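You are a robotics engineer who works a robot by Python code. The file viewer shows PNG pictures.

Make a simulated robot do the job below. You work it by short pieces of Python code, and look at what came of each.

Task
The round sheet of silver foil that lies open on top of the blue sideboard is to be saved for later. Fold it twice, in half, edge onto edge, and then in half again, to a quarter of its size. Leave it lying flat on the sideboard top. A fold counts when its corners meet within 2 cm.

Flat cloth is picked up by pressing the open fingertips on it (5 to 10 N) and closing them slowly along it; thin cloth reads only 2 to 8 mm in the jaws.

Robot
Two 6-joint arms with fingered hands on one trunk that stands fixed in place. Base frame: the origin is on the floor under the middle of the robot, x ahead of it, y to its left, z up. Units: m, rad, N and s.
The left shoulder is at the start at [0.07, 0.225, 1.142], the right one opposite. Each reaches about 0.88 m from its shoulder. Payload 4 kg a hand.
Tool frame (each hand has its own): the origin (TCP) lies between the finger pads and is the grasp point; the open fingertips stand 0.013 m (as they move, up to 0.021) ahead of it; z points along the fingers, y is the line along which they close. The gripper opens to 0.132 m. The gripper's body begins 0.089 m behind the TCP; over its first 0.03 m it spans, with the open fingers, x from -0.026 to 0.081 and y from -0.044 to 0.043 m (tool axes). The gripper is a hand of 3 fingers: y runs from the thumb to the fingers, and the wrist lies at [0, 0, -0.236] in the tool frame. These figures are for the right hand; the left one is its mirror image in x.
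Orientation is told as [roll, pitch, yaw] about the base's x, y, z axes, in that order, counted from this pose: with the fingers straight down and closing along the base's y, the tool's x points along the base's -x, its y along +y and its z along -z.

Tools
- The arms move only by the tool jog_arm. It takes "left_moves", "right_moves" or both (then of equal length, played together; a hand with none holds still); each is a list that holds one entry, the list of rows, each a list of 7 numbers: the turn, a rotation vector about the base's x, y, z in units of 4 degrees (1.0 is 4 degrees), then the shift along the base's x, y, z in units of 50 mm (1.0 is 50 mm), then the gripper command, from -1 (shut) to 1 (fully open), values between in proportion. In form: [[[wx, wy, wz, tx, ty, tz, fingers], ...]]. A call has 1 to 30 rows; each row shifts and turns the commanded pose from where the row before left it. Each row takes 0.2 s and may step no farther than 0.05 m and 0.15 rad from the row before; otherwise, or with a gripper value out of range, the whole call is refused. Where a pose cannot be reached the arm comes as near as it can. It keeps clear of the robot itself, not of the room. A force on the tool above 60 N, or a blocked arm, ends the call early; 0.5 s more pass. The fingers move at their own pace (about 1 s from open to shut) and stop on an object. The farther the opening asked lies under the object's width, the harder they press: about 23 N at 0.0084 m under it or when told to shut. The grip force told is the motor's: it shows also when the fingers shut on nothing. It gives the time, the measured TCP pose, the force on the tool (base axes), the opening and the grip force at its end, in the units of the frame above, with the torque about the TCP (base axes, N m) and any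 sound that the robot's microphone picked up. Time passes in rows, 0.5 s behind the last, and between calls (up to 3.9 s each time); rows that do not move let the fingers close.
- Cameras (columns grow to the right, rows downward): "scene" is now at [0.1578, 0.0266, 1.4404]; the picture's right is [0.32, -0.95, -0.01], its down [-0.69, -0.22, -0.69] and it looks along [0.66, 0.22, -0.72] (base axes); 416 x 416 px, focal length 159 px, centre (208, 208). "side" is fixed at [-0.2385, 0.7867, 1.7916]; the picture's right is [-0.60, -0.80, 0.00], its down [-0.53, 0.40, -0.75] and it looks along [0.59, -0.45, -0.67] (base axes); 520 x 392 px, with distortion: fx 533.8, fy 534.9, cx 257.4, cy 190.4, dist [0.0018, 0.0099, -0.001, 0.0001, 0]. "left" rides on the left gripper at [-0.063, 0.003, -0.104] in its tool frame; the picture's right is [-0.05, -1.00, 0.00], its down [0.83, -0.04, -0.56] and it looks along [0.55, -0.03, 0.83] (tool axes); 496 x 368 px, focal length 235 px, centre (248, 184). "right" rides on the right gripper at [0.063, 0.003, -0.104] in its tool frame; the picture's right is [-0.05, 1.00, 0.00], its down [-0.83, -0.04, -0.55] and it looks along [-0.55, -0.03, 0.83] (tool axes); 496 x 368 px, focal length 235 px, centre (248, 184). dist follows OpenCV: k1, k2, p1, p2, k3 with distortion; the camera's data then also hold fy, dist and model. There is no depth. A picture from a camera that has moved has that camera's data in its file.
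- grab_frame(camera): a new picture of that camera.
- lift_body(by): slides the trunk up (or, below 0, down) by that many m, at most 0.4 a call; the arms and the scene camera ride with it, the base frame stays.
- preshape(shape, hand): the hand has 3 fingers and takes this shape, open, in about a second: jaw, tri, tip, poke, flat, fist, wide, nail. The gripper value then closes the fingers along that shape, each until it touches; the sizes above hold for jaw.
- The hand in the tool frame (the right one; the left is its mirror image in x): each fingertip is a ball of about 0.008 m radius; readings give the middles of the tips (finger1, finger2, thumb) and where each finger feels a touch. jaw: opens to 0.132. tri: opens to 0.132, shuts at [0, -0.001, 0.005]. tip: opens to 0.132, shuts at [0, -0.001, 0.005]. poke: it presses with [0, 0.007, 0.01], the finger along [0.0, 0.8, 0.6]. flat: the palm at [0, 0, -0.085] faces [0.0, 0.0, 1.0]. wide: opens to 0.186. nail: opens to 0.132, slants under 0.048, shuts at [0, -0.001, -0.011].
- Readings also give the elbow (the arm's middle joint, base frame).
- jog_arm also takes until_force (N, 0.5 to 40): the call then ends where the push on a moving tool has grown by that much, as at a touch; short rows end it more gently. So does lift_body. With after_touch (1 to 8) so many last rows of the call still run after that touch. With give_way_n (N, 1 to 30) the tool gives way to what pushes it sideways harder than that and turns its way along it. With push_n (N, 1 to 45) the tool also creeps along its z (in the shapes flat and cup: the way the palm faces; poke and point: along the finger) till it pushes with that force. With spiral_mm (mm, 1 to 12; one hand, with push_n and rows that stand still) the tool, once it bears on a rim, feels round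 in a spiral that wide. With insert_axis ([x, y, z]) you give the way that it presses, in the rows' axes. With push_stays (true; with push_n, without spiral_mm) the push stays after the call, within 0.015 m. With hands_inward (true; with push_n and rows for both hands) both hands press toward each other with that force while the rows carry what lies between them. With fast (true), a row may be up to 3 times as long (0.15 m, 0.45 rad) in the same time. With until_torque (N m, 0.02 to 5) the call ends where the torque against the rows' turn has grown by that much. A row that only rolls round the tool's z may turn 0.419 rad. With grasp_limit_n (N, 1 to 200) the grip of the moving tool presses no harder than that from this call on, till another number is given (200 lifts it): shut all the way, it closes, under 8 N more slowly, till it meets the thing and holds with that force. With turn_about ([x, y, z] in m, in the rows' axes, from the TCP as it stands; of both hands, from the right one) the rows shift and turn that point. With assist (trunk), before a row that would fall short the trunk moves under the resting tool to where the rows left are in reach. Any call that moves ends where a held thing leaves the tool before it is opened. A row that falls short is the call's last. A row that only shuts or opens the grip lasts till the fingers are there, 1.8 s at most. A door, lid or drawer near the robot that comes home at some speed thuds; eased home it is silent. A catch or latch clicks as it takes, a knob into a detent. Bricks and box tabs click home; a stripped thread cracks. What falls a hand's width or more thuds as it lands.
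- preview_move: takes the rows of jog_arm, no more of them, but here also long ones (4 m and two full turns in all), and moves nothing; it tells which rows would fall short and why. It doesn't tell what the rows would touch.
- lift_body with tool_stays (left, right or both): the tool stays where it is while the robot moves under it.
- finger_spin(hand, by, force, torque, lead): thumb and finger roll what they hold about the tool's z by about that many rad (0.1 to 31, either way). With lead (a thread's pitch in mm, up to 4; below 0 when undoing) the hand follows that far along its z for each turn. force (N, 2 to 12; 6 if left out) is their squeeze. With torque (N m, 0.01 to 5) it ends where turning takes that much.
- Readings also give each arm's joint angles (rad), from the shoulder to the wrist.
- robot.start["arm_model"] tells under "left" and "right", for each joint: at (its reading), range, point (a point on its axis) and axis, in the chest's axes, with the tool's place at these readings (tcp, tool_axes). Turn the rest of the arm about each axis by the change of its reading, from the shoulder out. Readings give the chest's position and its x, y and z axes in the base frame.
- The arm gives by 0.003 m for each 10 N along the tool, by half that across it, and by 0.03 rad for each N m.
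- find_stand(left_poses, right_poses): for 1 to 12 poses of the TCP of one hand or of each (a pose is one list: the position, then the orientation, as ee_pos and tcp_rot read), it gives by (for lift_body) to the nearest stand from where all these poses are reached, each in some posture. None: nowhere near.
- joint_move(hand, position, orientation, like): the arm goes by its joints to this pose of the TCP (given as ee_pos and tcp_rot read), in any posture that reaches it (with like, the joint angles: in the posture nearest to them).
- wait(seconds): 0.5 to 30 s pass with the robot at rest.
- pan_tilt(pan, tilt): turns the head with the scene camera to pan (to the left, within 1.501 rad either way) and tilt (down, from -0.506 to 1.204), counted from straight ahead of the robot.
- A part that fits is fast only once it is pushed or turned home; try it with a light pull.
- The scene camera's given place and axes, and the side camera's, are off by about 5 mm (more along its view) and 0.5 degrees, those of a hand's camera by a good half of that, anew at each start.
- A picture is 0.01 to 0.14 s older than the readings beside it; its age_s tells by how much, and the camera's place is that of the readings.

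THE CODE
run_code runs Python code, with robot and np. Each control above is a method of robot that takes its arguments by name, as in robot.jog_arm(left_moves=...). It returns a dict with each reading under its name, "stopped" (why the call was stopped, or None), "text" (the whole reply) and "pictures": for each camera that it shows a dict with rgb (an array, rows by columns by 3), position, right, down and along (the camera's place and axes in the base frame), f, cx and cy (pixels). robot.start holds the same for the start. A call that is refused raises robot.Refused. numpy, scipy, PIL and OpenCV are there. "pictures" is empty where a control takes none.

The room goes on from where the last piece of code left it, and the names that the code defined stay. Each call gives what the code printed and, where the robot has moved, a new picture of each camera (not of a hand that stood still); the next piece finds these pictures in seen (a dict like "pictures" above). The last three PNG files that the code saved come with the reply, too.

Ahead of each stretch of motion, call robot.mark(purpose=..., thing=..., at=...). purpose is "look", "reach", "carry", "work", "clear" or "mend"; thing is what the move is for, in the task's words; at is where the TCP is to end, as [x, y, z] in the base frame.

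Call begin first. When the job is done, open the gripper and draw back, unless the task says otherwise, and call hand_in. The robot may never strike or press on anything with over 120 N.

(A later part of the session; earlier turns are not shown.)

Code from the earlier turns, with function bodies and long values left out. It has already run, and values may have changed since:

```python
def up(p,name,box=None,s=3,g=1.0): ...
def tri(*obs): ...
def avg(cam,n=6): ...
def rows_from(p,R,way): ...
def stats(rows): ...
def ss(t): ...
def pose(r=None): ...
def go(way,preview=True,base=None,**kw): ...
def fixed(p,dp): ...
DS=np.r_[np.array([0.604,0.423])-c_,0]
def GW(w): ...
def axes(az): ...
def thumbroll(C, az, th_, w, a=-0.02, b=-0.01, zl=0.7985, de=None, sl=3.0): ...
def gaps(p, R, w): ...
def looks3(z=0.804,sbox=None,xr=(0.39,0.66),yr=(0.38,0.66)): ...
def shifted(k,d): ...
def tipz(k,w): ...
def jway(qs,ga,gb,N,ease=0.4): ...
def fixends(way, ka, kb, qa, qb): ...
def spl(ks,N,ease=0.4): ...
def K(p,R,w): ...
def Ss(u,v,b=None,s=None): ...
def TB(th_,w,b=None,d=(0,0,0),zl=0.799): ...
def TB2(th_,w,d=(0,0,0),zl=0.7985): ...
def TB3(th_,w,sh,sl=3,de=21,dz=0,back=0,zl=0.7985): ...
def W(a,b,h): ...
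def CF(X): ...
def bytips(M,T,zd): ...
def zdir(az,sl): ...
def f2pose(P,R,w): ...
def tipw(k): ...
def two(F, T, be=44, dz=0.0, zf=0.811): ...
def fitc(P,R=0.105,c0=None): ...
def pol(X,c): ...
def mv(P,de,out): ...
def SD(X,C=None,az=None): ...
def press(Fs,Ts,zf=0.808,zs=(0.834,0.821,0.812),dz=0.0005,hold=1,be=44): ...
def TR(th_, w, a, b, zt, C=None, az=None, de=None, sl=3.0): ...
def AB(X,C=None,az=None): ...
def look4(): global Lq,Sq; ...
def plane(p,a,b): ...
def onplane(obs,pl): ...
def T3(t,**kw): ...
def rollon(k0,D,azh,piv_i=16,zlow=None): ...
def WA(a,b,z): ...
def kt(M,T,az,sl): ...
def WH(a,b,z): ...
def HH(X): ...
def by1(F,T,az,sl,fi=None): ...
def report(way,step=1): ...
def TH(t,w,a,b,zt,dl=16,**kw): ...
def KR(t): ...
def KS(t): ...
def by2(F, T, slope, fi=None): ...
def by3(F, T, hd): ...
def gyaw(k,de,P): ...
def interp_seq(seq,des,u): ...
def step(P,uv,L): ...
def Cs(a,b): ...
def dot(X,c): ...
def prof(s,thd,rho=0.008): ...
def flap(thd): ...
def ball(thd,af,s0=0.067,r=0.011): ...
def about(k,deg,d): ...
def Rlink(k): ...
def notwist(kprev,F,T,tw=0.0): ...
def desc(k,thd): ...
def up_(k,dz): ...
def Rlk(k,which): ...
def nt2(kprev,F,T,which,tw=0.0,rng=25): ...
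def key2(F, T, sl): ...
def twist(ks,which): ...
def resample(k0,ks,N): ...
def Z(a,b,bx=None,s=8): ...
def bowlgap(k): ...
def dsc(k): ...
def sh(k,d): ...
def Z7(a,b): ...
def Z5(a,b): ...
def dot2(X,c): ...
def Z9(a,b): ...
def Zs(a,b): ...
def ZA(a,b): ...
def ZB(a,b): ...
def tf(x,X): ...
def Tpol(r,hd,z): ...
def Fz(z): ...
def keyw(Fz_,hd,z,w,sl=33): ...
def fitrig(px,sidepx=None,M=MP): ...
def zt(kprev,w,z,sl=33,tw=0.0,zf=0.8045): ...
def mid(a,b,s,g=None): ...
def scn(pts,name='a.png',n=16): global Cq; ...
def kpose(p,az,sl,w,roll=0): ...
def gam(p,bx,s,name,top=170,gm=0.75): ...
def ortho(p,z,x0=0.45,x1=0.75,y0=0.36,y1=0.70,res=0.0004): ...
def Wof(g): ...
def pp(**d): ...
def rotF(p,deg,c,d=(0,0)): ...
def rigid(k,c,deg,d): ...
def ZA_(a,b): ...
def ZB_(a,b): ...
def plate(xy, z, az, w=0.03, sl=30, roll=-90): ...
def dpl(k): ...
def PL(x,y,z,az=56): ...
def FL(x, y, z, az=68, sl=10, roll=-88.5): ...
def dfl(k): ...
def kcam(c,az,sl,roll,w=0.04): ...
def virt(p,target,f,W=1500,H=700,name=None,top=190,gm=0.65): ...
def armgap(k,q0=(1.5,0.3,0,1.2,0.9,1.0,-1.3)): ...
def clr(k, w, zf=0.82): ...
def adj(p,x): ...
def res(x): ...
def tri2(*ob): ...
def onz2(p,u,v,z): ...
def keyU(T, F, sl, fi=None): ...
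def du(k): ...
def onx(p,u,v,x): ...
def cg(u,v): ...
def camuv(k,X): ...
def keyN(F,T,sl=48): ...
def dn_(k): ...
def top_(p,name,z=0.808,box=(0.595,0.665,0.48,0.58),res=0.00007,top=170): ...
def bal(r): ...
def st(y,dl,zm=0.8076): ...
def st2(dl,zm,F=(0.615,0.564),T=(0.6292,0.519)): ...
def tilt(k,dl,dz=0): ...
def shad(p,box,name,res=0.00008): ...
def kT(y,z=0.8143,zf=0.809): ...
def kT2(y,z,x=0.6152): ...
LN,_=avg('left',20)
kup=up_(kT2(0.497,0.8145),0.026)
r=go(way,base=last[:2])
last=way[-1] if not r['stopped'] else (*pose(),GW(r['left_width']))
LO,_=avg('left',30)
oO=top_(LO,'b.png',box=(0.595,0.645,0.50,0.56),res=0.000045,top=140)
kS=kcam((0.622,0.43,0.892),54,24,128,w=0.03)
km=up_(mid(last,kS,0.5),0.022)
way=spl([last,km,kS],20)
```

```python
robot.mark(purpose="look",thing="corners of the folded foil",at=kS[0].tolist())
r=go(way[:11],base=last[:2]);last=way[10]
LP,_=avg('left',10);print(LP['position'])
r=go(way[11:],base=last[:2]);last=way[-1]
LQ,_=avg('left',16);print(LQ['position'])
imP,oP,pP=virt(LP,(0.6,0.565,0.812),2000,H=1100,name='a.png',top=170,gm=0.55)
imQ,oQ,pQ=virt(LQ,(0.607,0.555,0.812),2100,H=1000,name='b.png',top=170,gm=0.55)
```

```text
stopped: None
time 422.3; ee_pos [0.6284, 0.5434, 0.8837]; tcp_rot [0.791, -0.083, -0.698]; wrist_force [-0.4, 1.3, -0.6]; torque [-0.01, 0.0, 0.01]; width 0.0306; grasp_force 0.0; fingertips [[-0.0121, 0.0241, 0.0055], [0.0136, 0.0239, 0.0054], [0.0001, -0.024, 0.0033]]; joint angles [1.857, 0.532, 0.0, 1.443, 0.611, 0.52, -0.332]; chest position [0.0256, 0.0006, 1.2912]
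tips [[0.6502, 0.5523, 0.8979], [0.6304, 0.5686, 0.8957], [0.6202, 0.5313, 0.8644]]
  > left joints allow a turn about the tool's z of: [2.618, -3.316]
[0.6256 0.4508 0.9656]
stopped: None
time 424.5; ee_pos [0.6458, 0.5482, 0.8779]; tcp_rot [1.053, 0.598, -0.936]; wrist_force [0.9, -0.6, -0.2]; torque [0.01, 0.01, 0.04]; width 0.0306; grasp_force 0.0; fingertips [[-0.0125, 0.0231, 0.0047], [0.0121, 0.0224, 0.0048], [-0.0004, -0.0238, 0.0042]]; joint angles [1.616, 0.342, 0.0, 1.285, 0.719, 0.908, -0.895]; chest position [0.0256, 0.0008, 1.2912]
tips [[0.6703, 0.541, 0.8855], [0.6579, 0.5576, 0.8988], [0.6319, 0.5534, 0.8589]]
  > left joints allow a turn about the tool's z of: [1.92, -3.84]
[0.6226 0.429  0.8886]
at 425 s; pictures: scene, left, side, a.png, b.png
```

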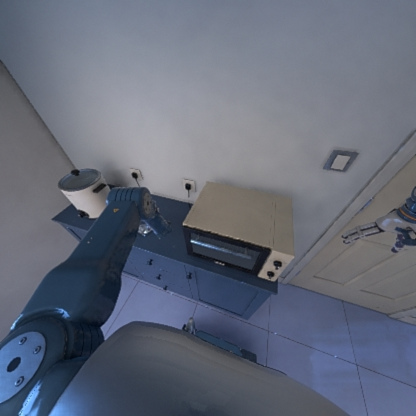

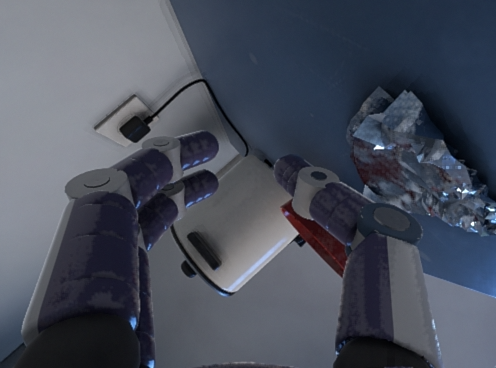

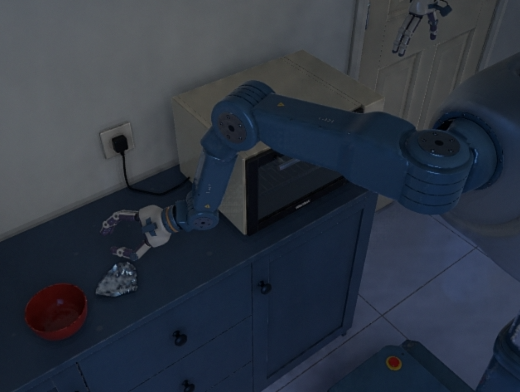

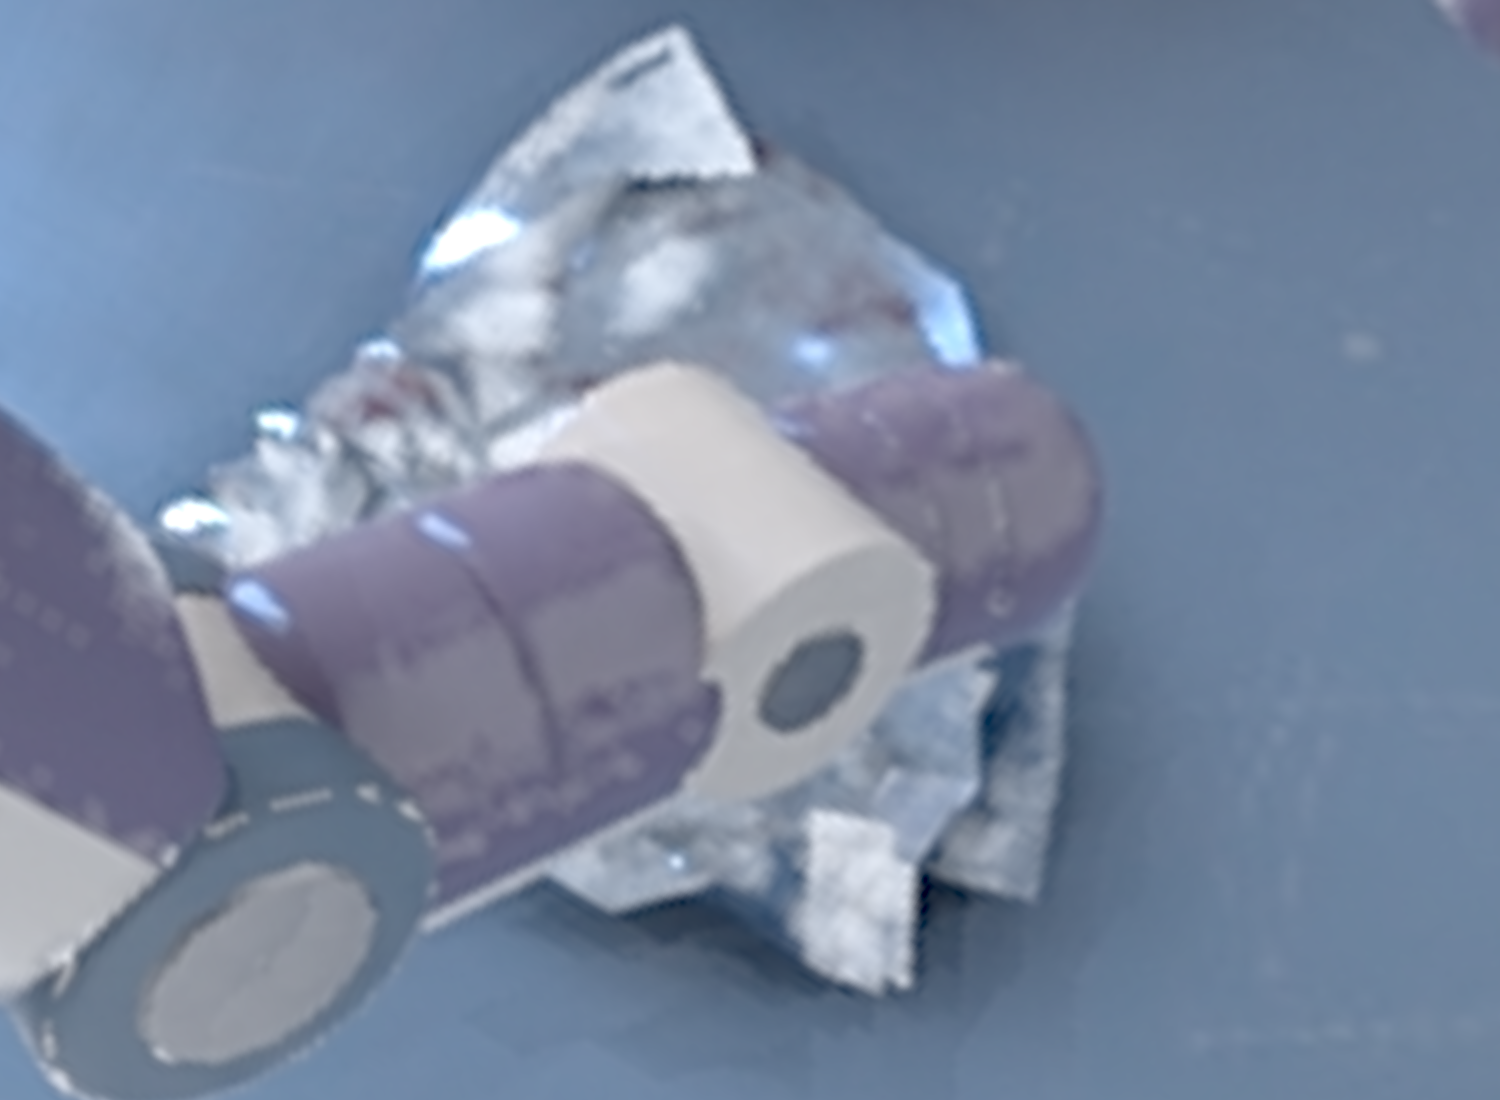

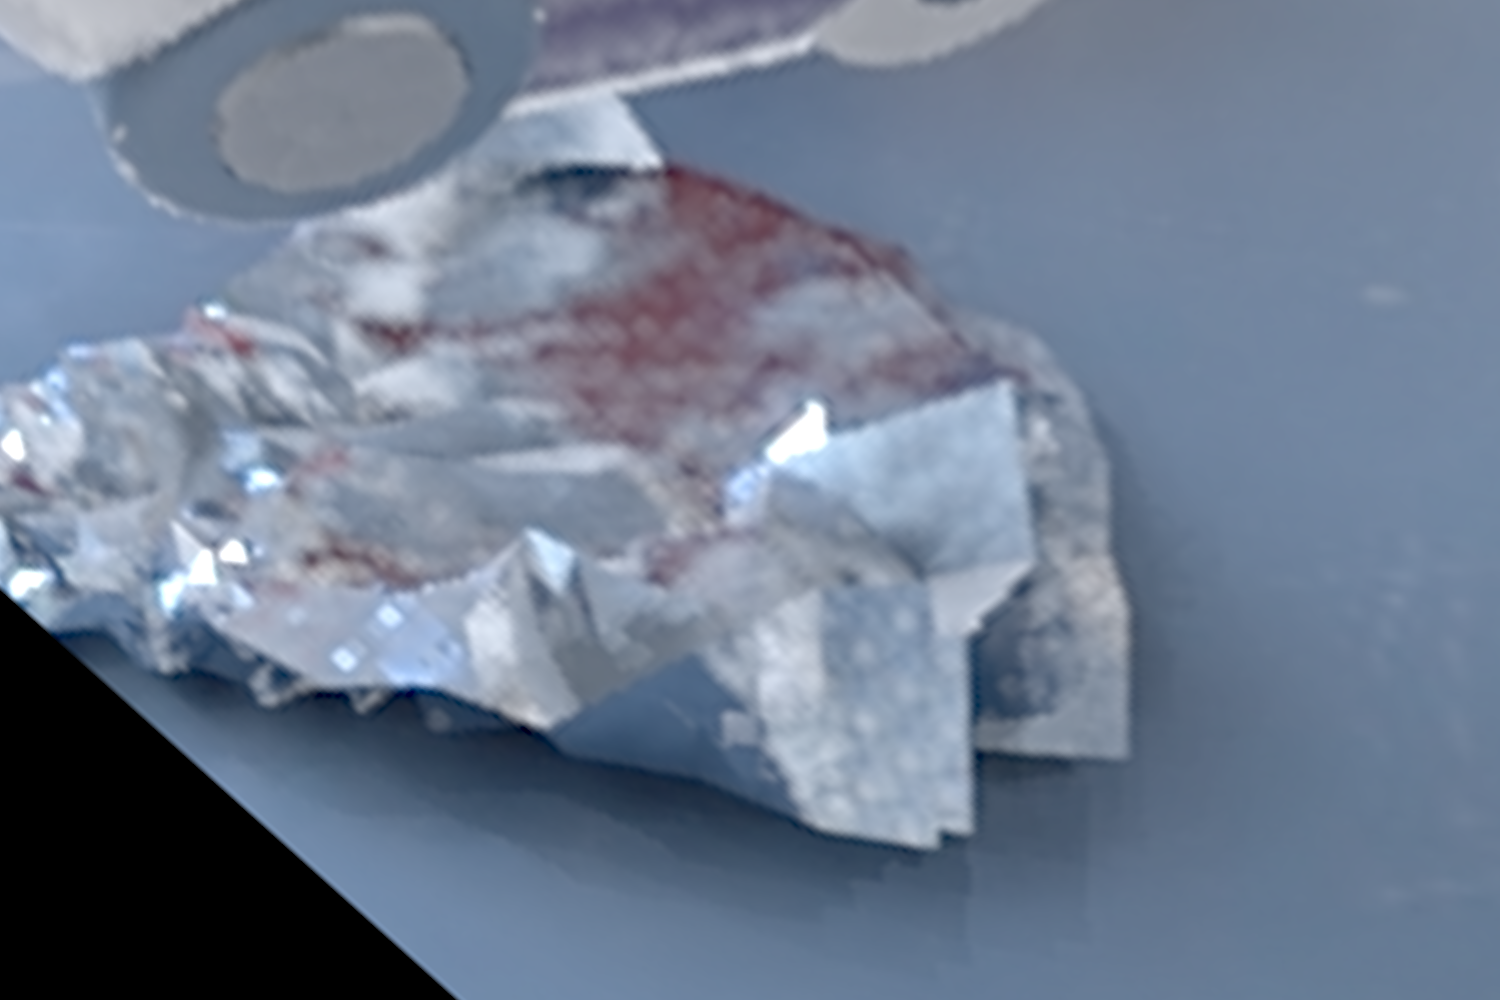

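```python
F5={'Ea':[oO(742,515),oP(913,990),oQ(973,833)],'Eb':[oO(760,575),oP(885,995),oQ(938,848)],'B':[oO(485,315),oP(1037,903),oQ(1129,758)],
'top':[oO(625,485),oP(917,862),oQ(968,635)],'topi':[oO(563,555),oP(890,820),oQ(930,588)],'top2':[oO(563,690),oP(812,812),oQ(822,590)],'wv':[oO(415,395),oP(978,795),oQ(1033,565)],'wt':[oO(190,380),oP(995,672),oQ(1012,380)],
'top3':[oO(755,850),oQ(700,650)],'f1':[oO(805,1060),oP(615,912),oQ(548,728)],'T2':[oP(758,172),oQ(665,165)]}
for nm,f in (('raw',tri),('adj',tri2)):
    Q={n:f(*o) for n,o in F5.items()}
    for n,(X,e) in Q.items(): print(nm,n,X.round(4),np.round(e,4))
    print(nm,'gap',np.linalg.norm(Q['Ea'][0]-Q['B'][0]).round(4),np.linalg.norm(Q['Eb'][0]-Q['B'][0]).round(4))
    for a,b in ((0,2),(1,2),(0,1)):
        E_=f(F5['Ea'][a],F5['Ea'][b])[0];B_=f(F5['B'][a],F5['B'][b])[0];print(a,b,(E_-B_).round(4),np.linalg.norm(E_-B_).round(4),B_.round(4))
Sq,_=avg('side',8);Sq=fixed(Sq,DS);gam(Sq,(88,245,153,305),16,'c.png',top=190,gm=0.6)
```

```text
raw Ea [0.623  0.5264 0.8066] [0.0009 0.0005 0.001 ]
raw Eb [0.6208 0.5257 0.8059] [0.0012 0.0004 0.0012]
raw B [0.6327 0.5381 0.8042] [0.0008 0.0005 0.0011]
raw top [0.6218 0.5322 0.8173] [0.0008 0.0002 0.001 ]
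raw topi [0.619  0.5349 0.8185] [0.0012 0.0002 0.0014]
raw top2 [0.6127 0.5347 0.8181] [0.0006 0.0006 0.0012]
raw wv [0.6257 0.5407 0.8166] [0.0008 0.0006 0.001 ]
raw wt [0.6244 0.549  0.8247] [0.0011 0.0015 0.0011]
raw top3 [0.6065 0.5268 0.8185] [0.0011 0.0011]
raw f1 [0.5978 0.5243 0.8139] [0.0009 0.0004 0.0012]
raw T2 [0.5898 0.6187 0.8108] [0.0009 0.0009]
raw gap 0.0154 0.0173
0 2 [-0.0098 -0.0117  0.0025] 0.0155 [0.6328 0.5384 0.8042]
1 2 [-0.0094 -0.0118  0.0027] 0.0153 [0.6329 0.5367 0.8059]
0 1 [-0.0096 -0.0118  0.002 ] 0.0153 [0.6324 0.5383 0.8029]
adj Ea [0.6234 0.5238 0.8032] [0.0007 0.0008 0.001 ]
adj Eb [0.6211 0.523  0.8024] [0.0009 0.0007 0.0012]
adj B [0.6332 0.5363 0.8006] [0.0006 0.0009 0.0011]
adj top [0.6219 0.5301 0.8141] [0.0004 0.0006 0.0008]
adj topi [0.6189 0.5329 0.8153] [0.0007 0.0006 0.0013]
adj top2 [0.6124 0.5326 0.8146] [0.0003 0.001  0.001 ]
adj wv [0.6258 0.5392 0.8133] [0.0006 0.0011 0.0009]
adj wt [0.6242 0.5481 0.8214] [0.001  0.0019 0.0012]
adj top3 [0.6061 0.5244 0.8153] [0.0008 0.0008]
adj f1 [0.597  0.5212 0.8103] [0.0007 0.0007 0.0012]
adj T2 [0.5864 0.6182 0.8056] [0.0012 0.0012]
adj gap 0.016 0.0181
0 2 [-0.01   -0.0124  0.0027] 0.0162 [0.6335 0.5367 0.8007]
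1 2 [-0.0095 -0.0123  0.0028] 0.0158 [0.6332 0.534  0.8032]
0 1 [-0.0097 -0.0125  0.0022] 0.016 [0.633  0.5365 0.7988]
at 425 s; pictures: c.png
```

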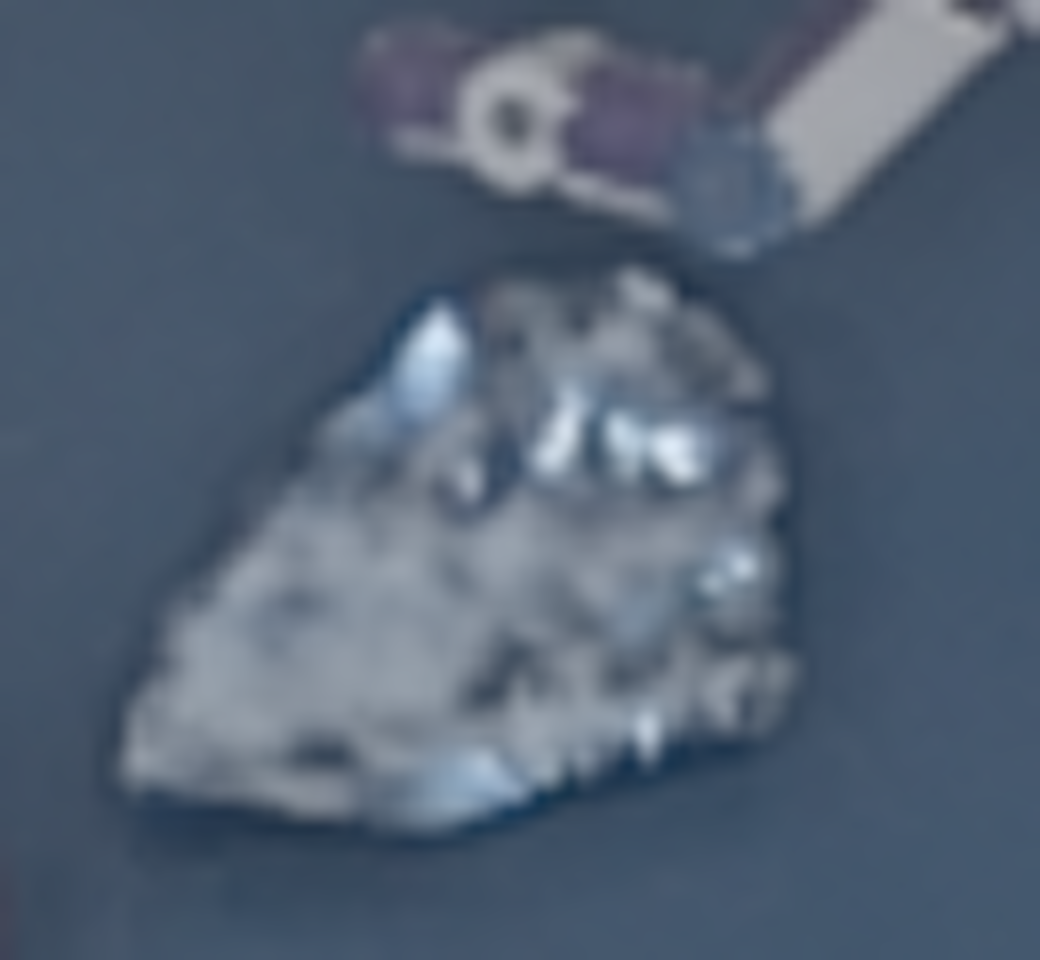

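```python
kE=kpose((0.565,0.525,0.965),24,40,0.186,0);kE=(kE[0],kE[1],1.0)
k0=last;z0=k0[1][:,2];az0=np.degrees(np.arctan2(z0[1],z0[0]));sl0=np.degrees(np.arcsin(-z0[2]))
N=20;way=[]
for i in range(1,N+1):
    s=0.7*i/N+0.3*ss(i/N)
    p=k0[0]+(kE[0]-k0[0])*np.array([s,s,1-(1-s)**2])
    w=0.03+0.156*np.clip((s-0.35)/0.6,0,1)
    way.append(kpose(p,az0+(24-az0)*s,sl0+(40-sl0)*s,w,128*(1-s)))
way[-1]=kE
print(stats(rows_from(*last[:2],way)),[round(float(tipw(k)[:,2].min()),3) for k in way],min(gaps(k[0],k[1],min(Wof(k[2]),0.13))[1] for k in way),np.nanmin([bowlgap((k[0],k[1],min(k[2],GW(0.13)))) for k in way]))
robot.mark(purpose="clear",thing="folded foil",at=kE[0].tolist())
r=go(way,base=last[:2]);last=way[-1]
LR,_=avg('left',16);up(LR,'b.png',s=2.8,g=1.6)
oR=top_(LR,'a.png',z=0.808,box=(0.52,0.66,0.50,0.66),res=0.00012,top=170);print(LR['position'])
```

```text
n 20 max turn 0.117 max step 0.0079 [0.868, 0.874, 0.88, 0.886, 0.892, 0.898, 0.905, 0.907, 0.908, 0.909, 0.91, 0.913, 0.917, 0.922, 0.93, 0.939, 0.948, 0.959, 0.968, 0.965] 0.061 0.092
stopped: None
time 429.0; ee_pos [0.5656, 0.5225, 0.9604]; tcp_rot [-0.007, -0.878, 0.427]; wrist_force [-0.1, -0.1, -0.2]; torque [0.01, 0.03, 0.02]; width 0.1858; grasp_force 0.1; fingertips [[-0.0118, 0.1023, -0.0134], [0.0116, 0.1019, -0.0136], [0.0001, -0.1025, -0.0155]]; joint angles [2.346, 1.155, 0.0, 1.909, 0.094, 0.663, 0.625]; chest position [0.0252, 0.0008, 1.2912]
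tips [[0.5212, 0.6148, 0.9776], [0.5076, 0.6082, 0.9597], [0.5966, 0.4241, 0.9707]]
  > left joints allow a turn about the tool's z of: [3.84, -2.094]
[0.5279 0.5083 1.0757]
at 429 s; pictures: scene, left, side, b.png, a.png
```

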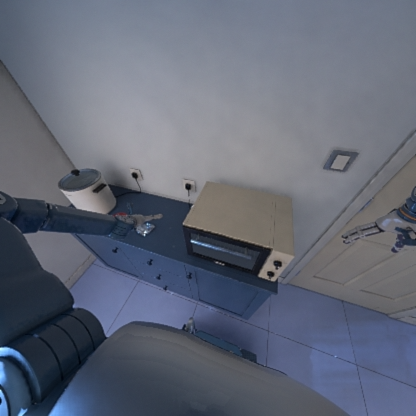

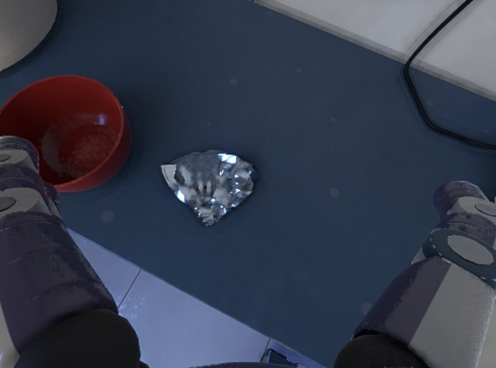

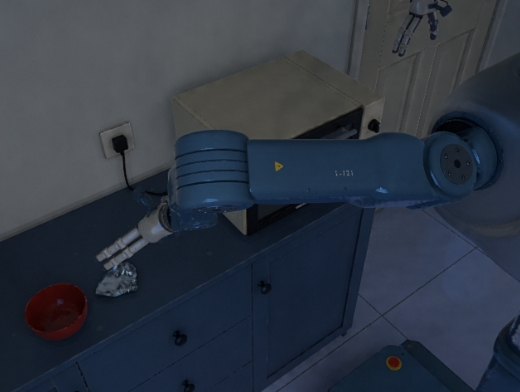

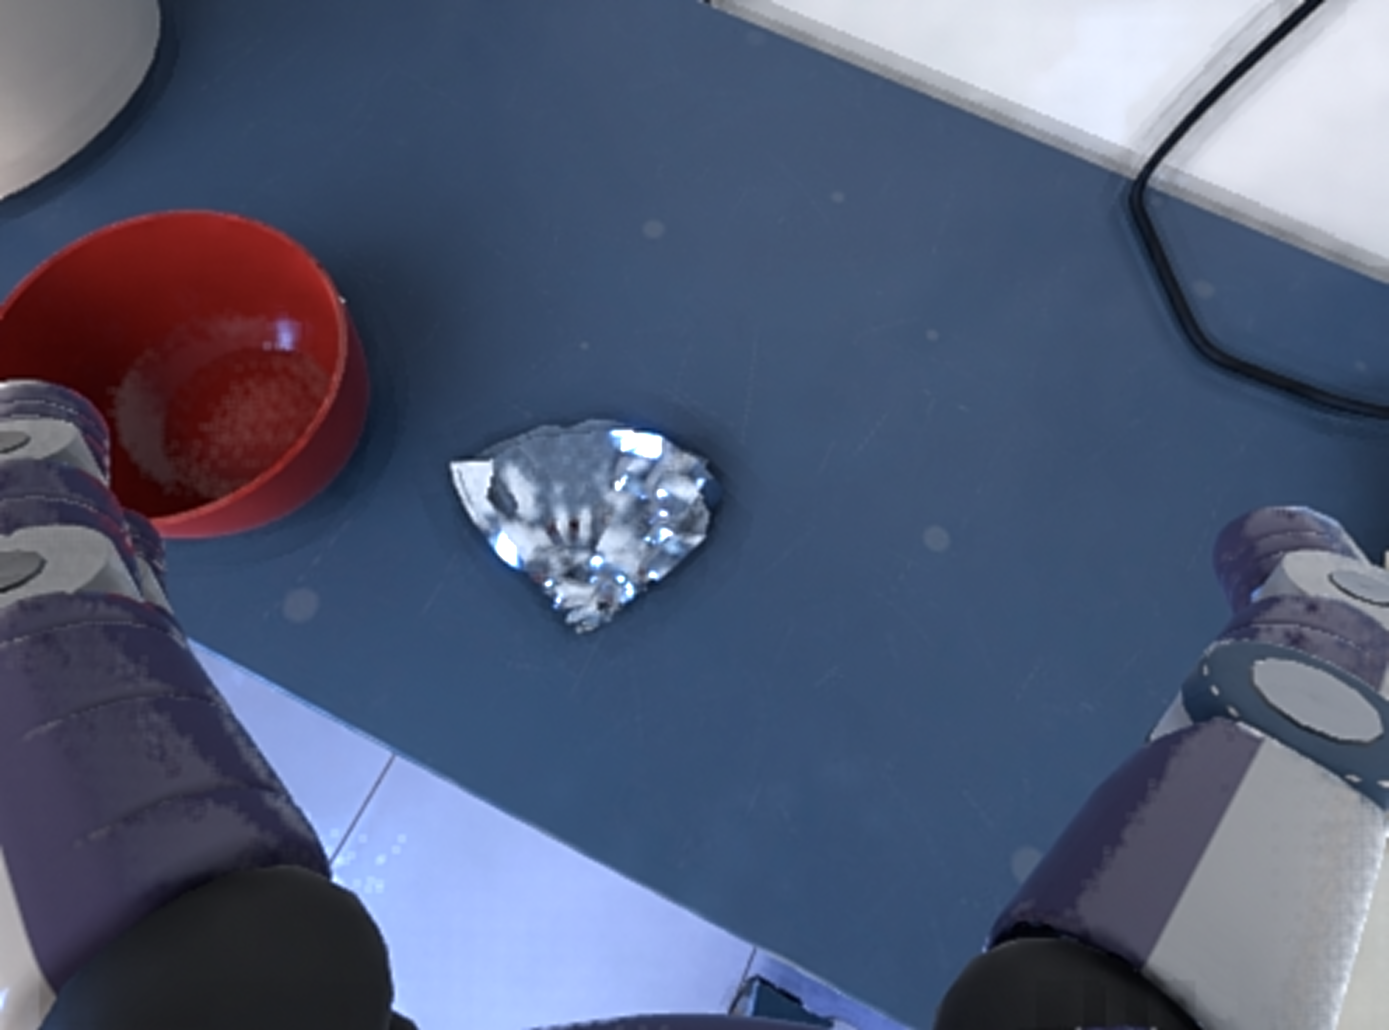

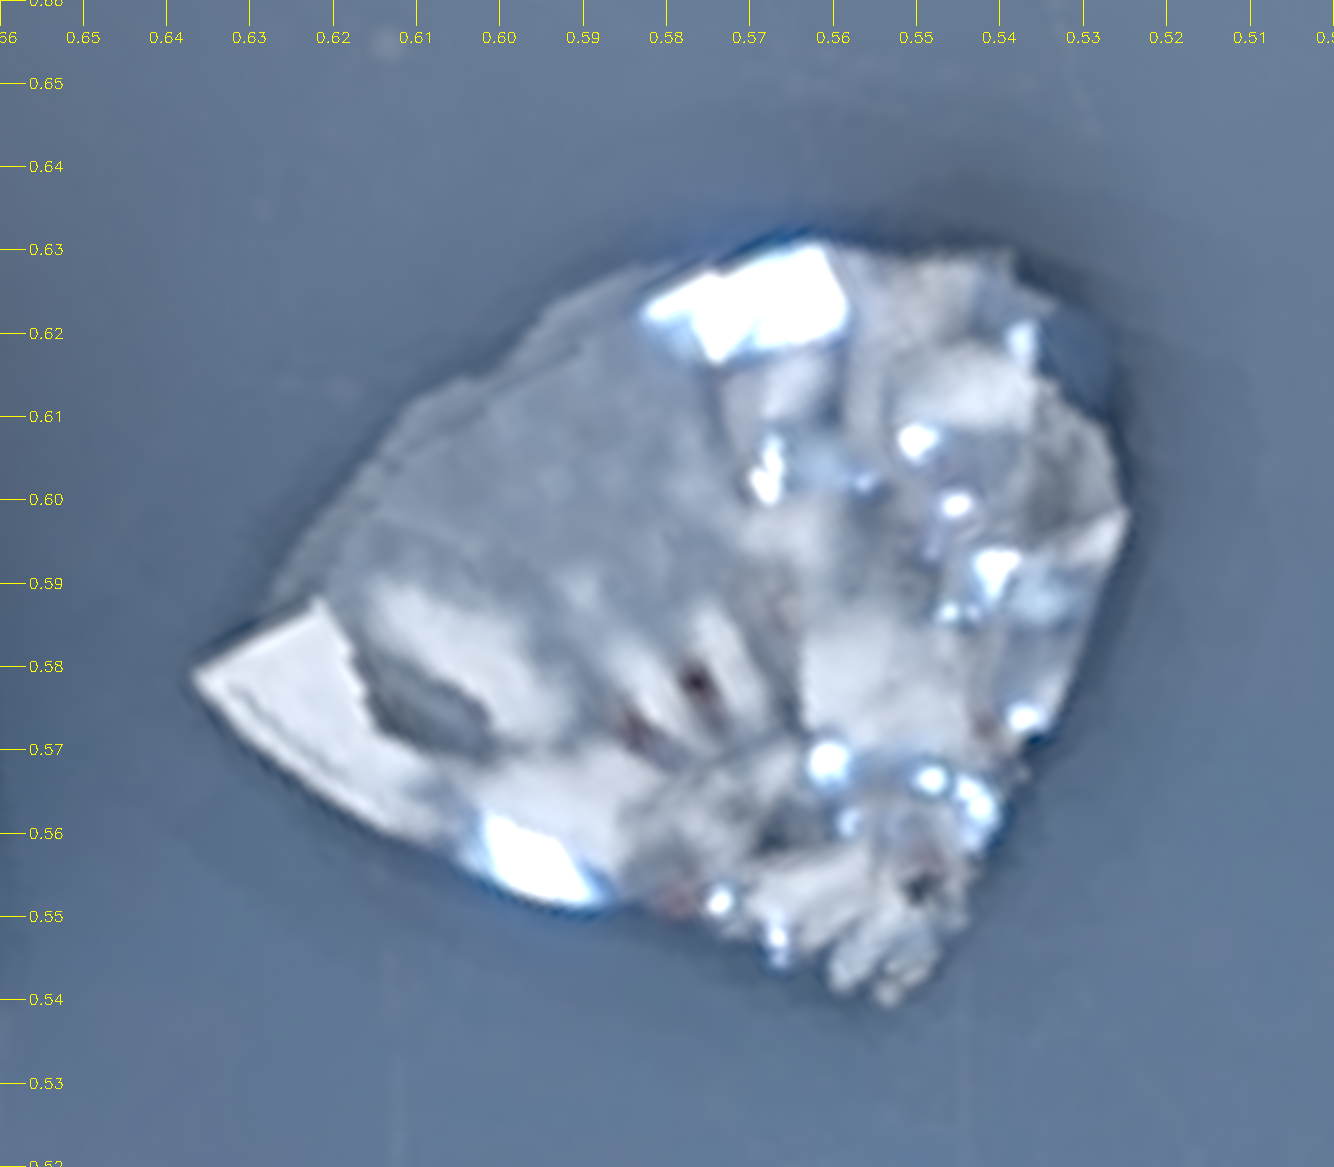

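```python
from PIL import Image
import numpy as np
ims={}
for c in ["scene","side","left"]:
    r=robot.grab_frame(camera=c)
    p=r["pictures"][c]
    ims[c]=p
    im=Image.fromarray(np.asarray(p["rgb"]).astype(np.uint8))
    im=im.resize((im.width*2,im.height*2),Image.LANCZOS)
    im.save(f"/tmp/final_{c}.png")
    print(c,p["position"])
print(r["text"][:1500])
```

```text
scene [0.1598 0.0266 1.5902]
side [-0.2385  0.7867  1.7916]
left [0.5279 0.5083 1.0757]
taken
at 429 s; pictures: final_scene.png, final_side.png, final_left.png
```

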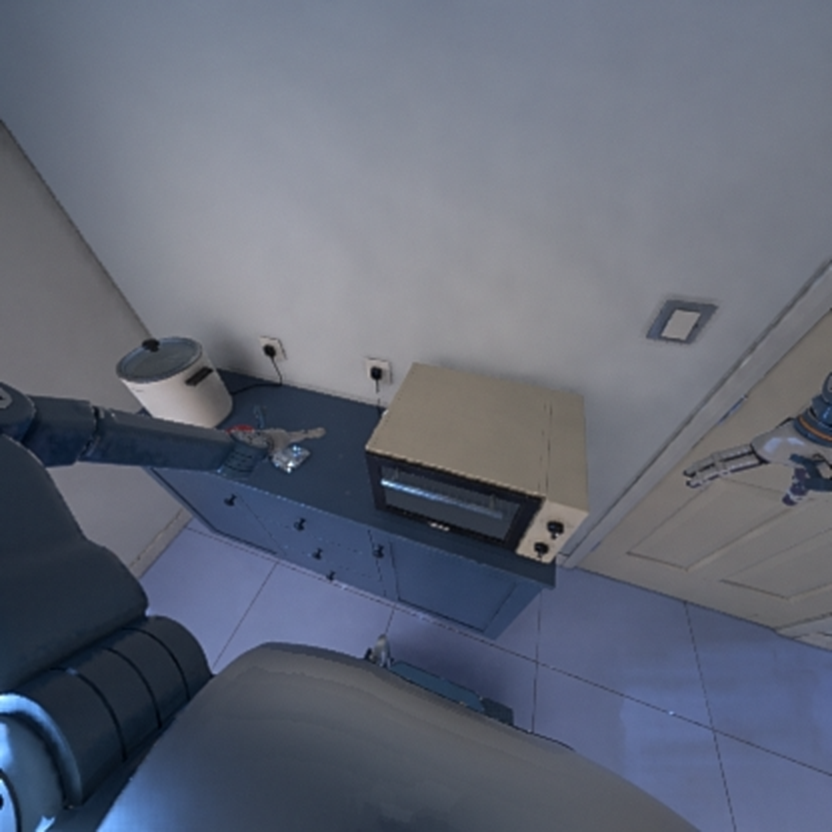

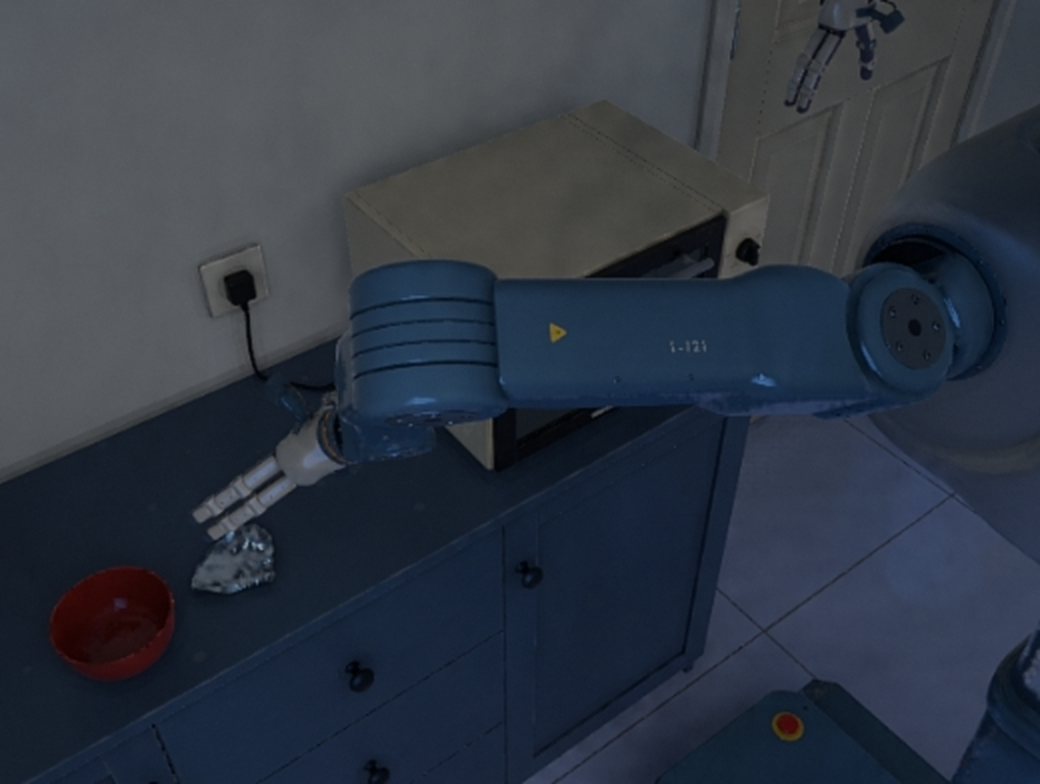

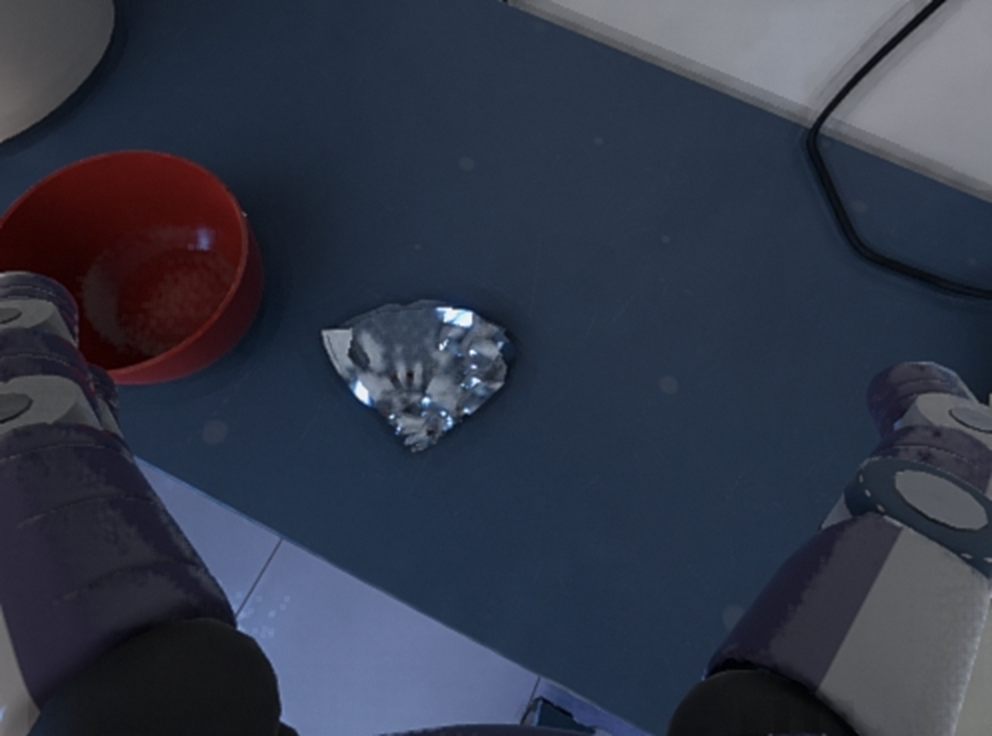

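Request:
hand_in()

```text
Handed in.
```

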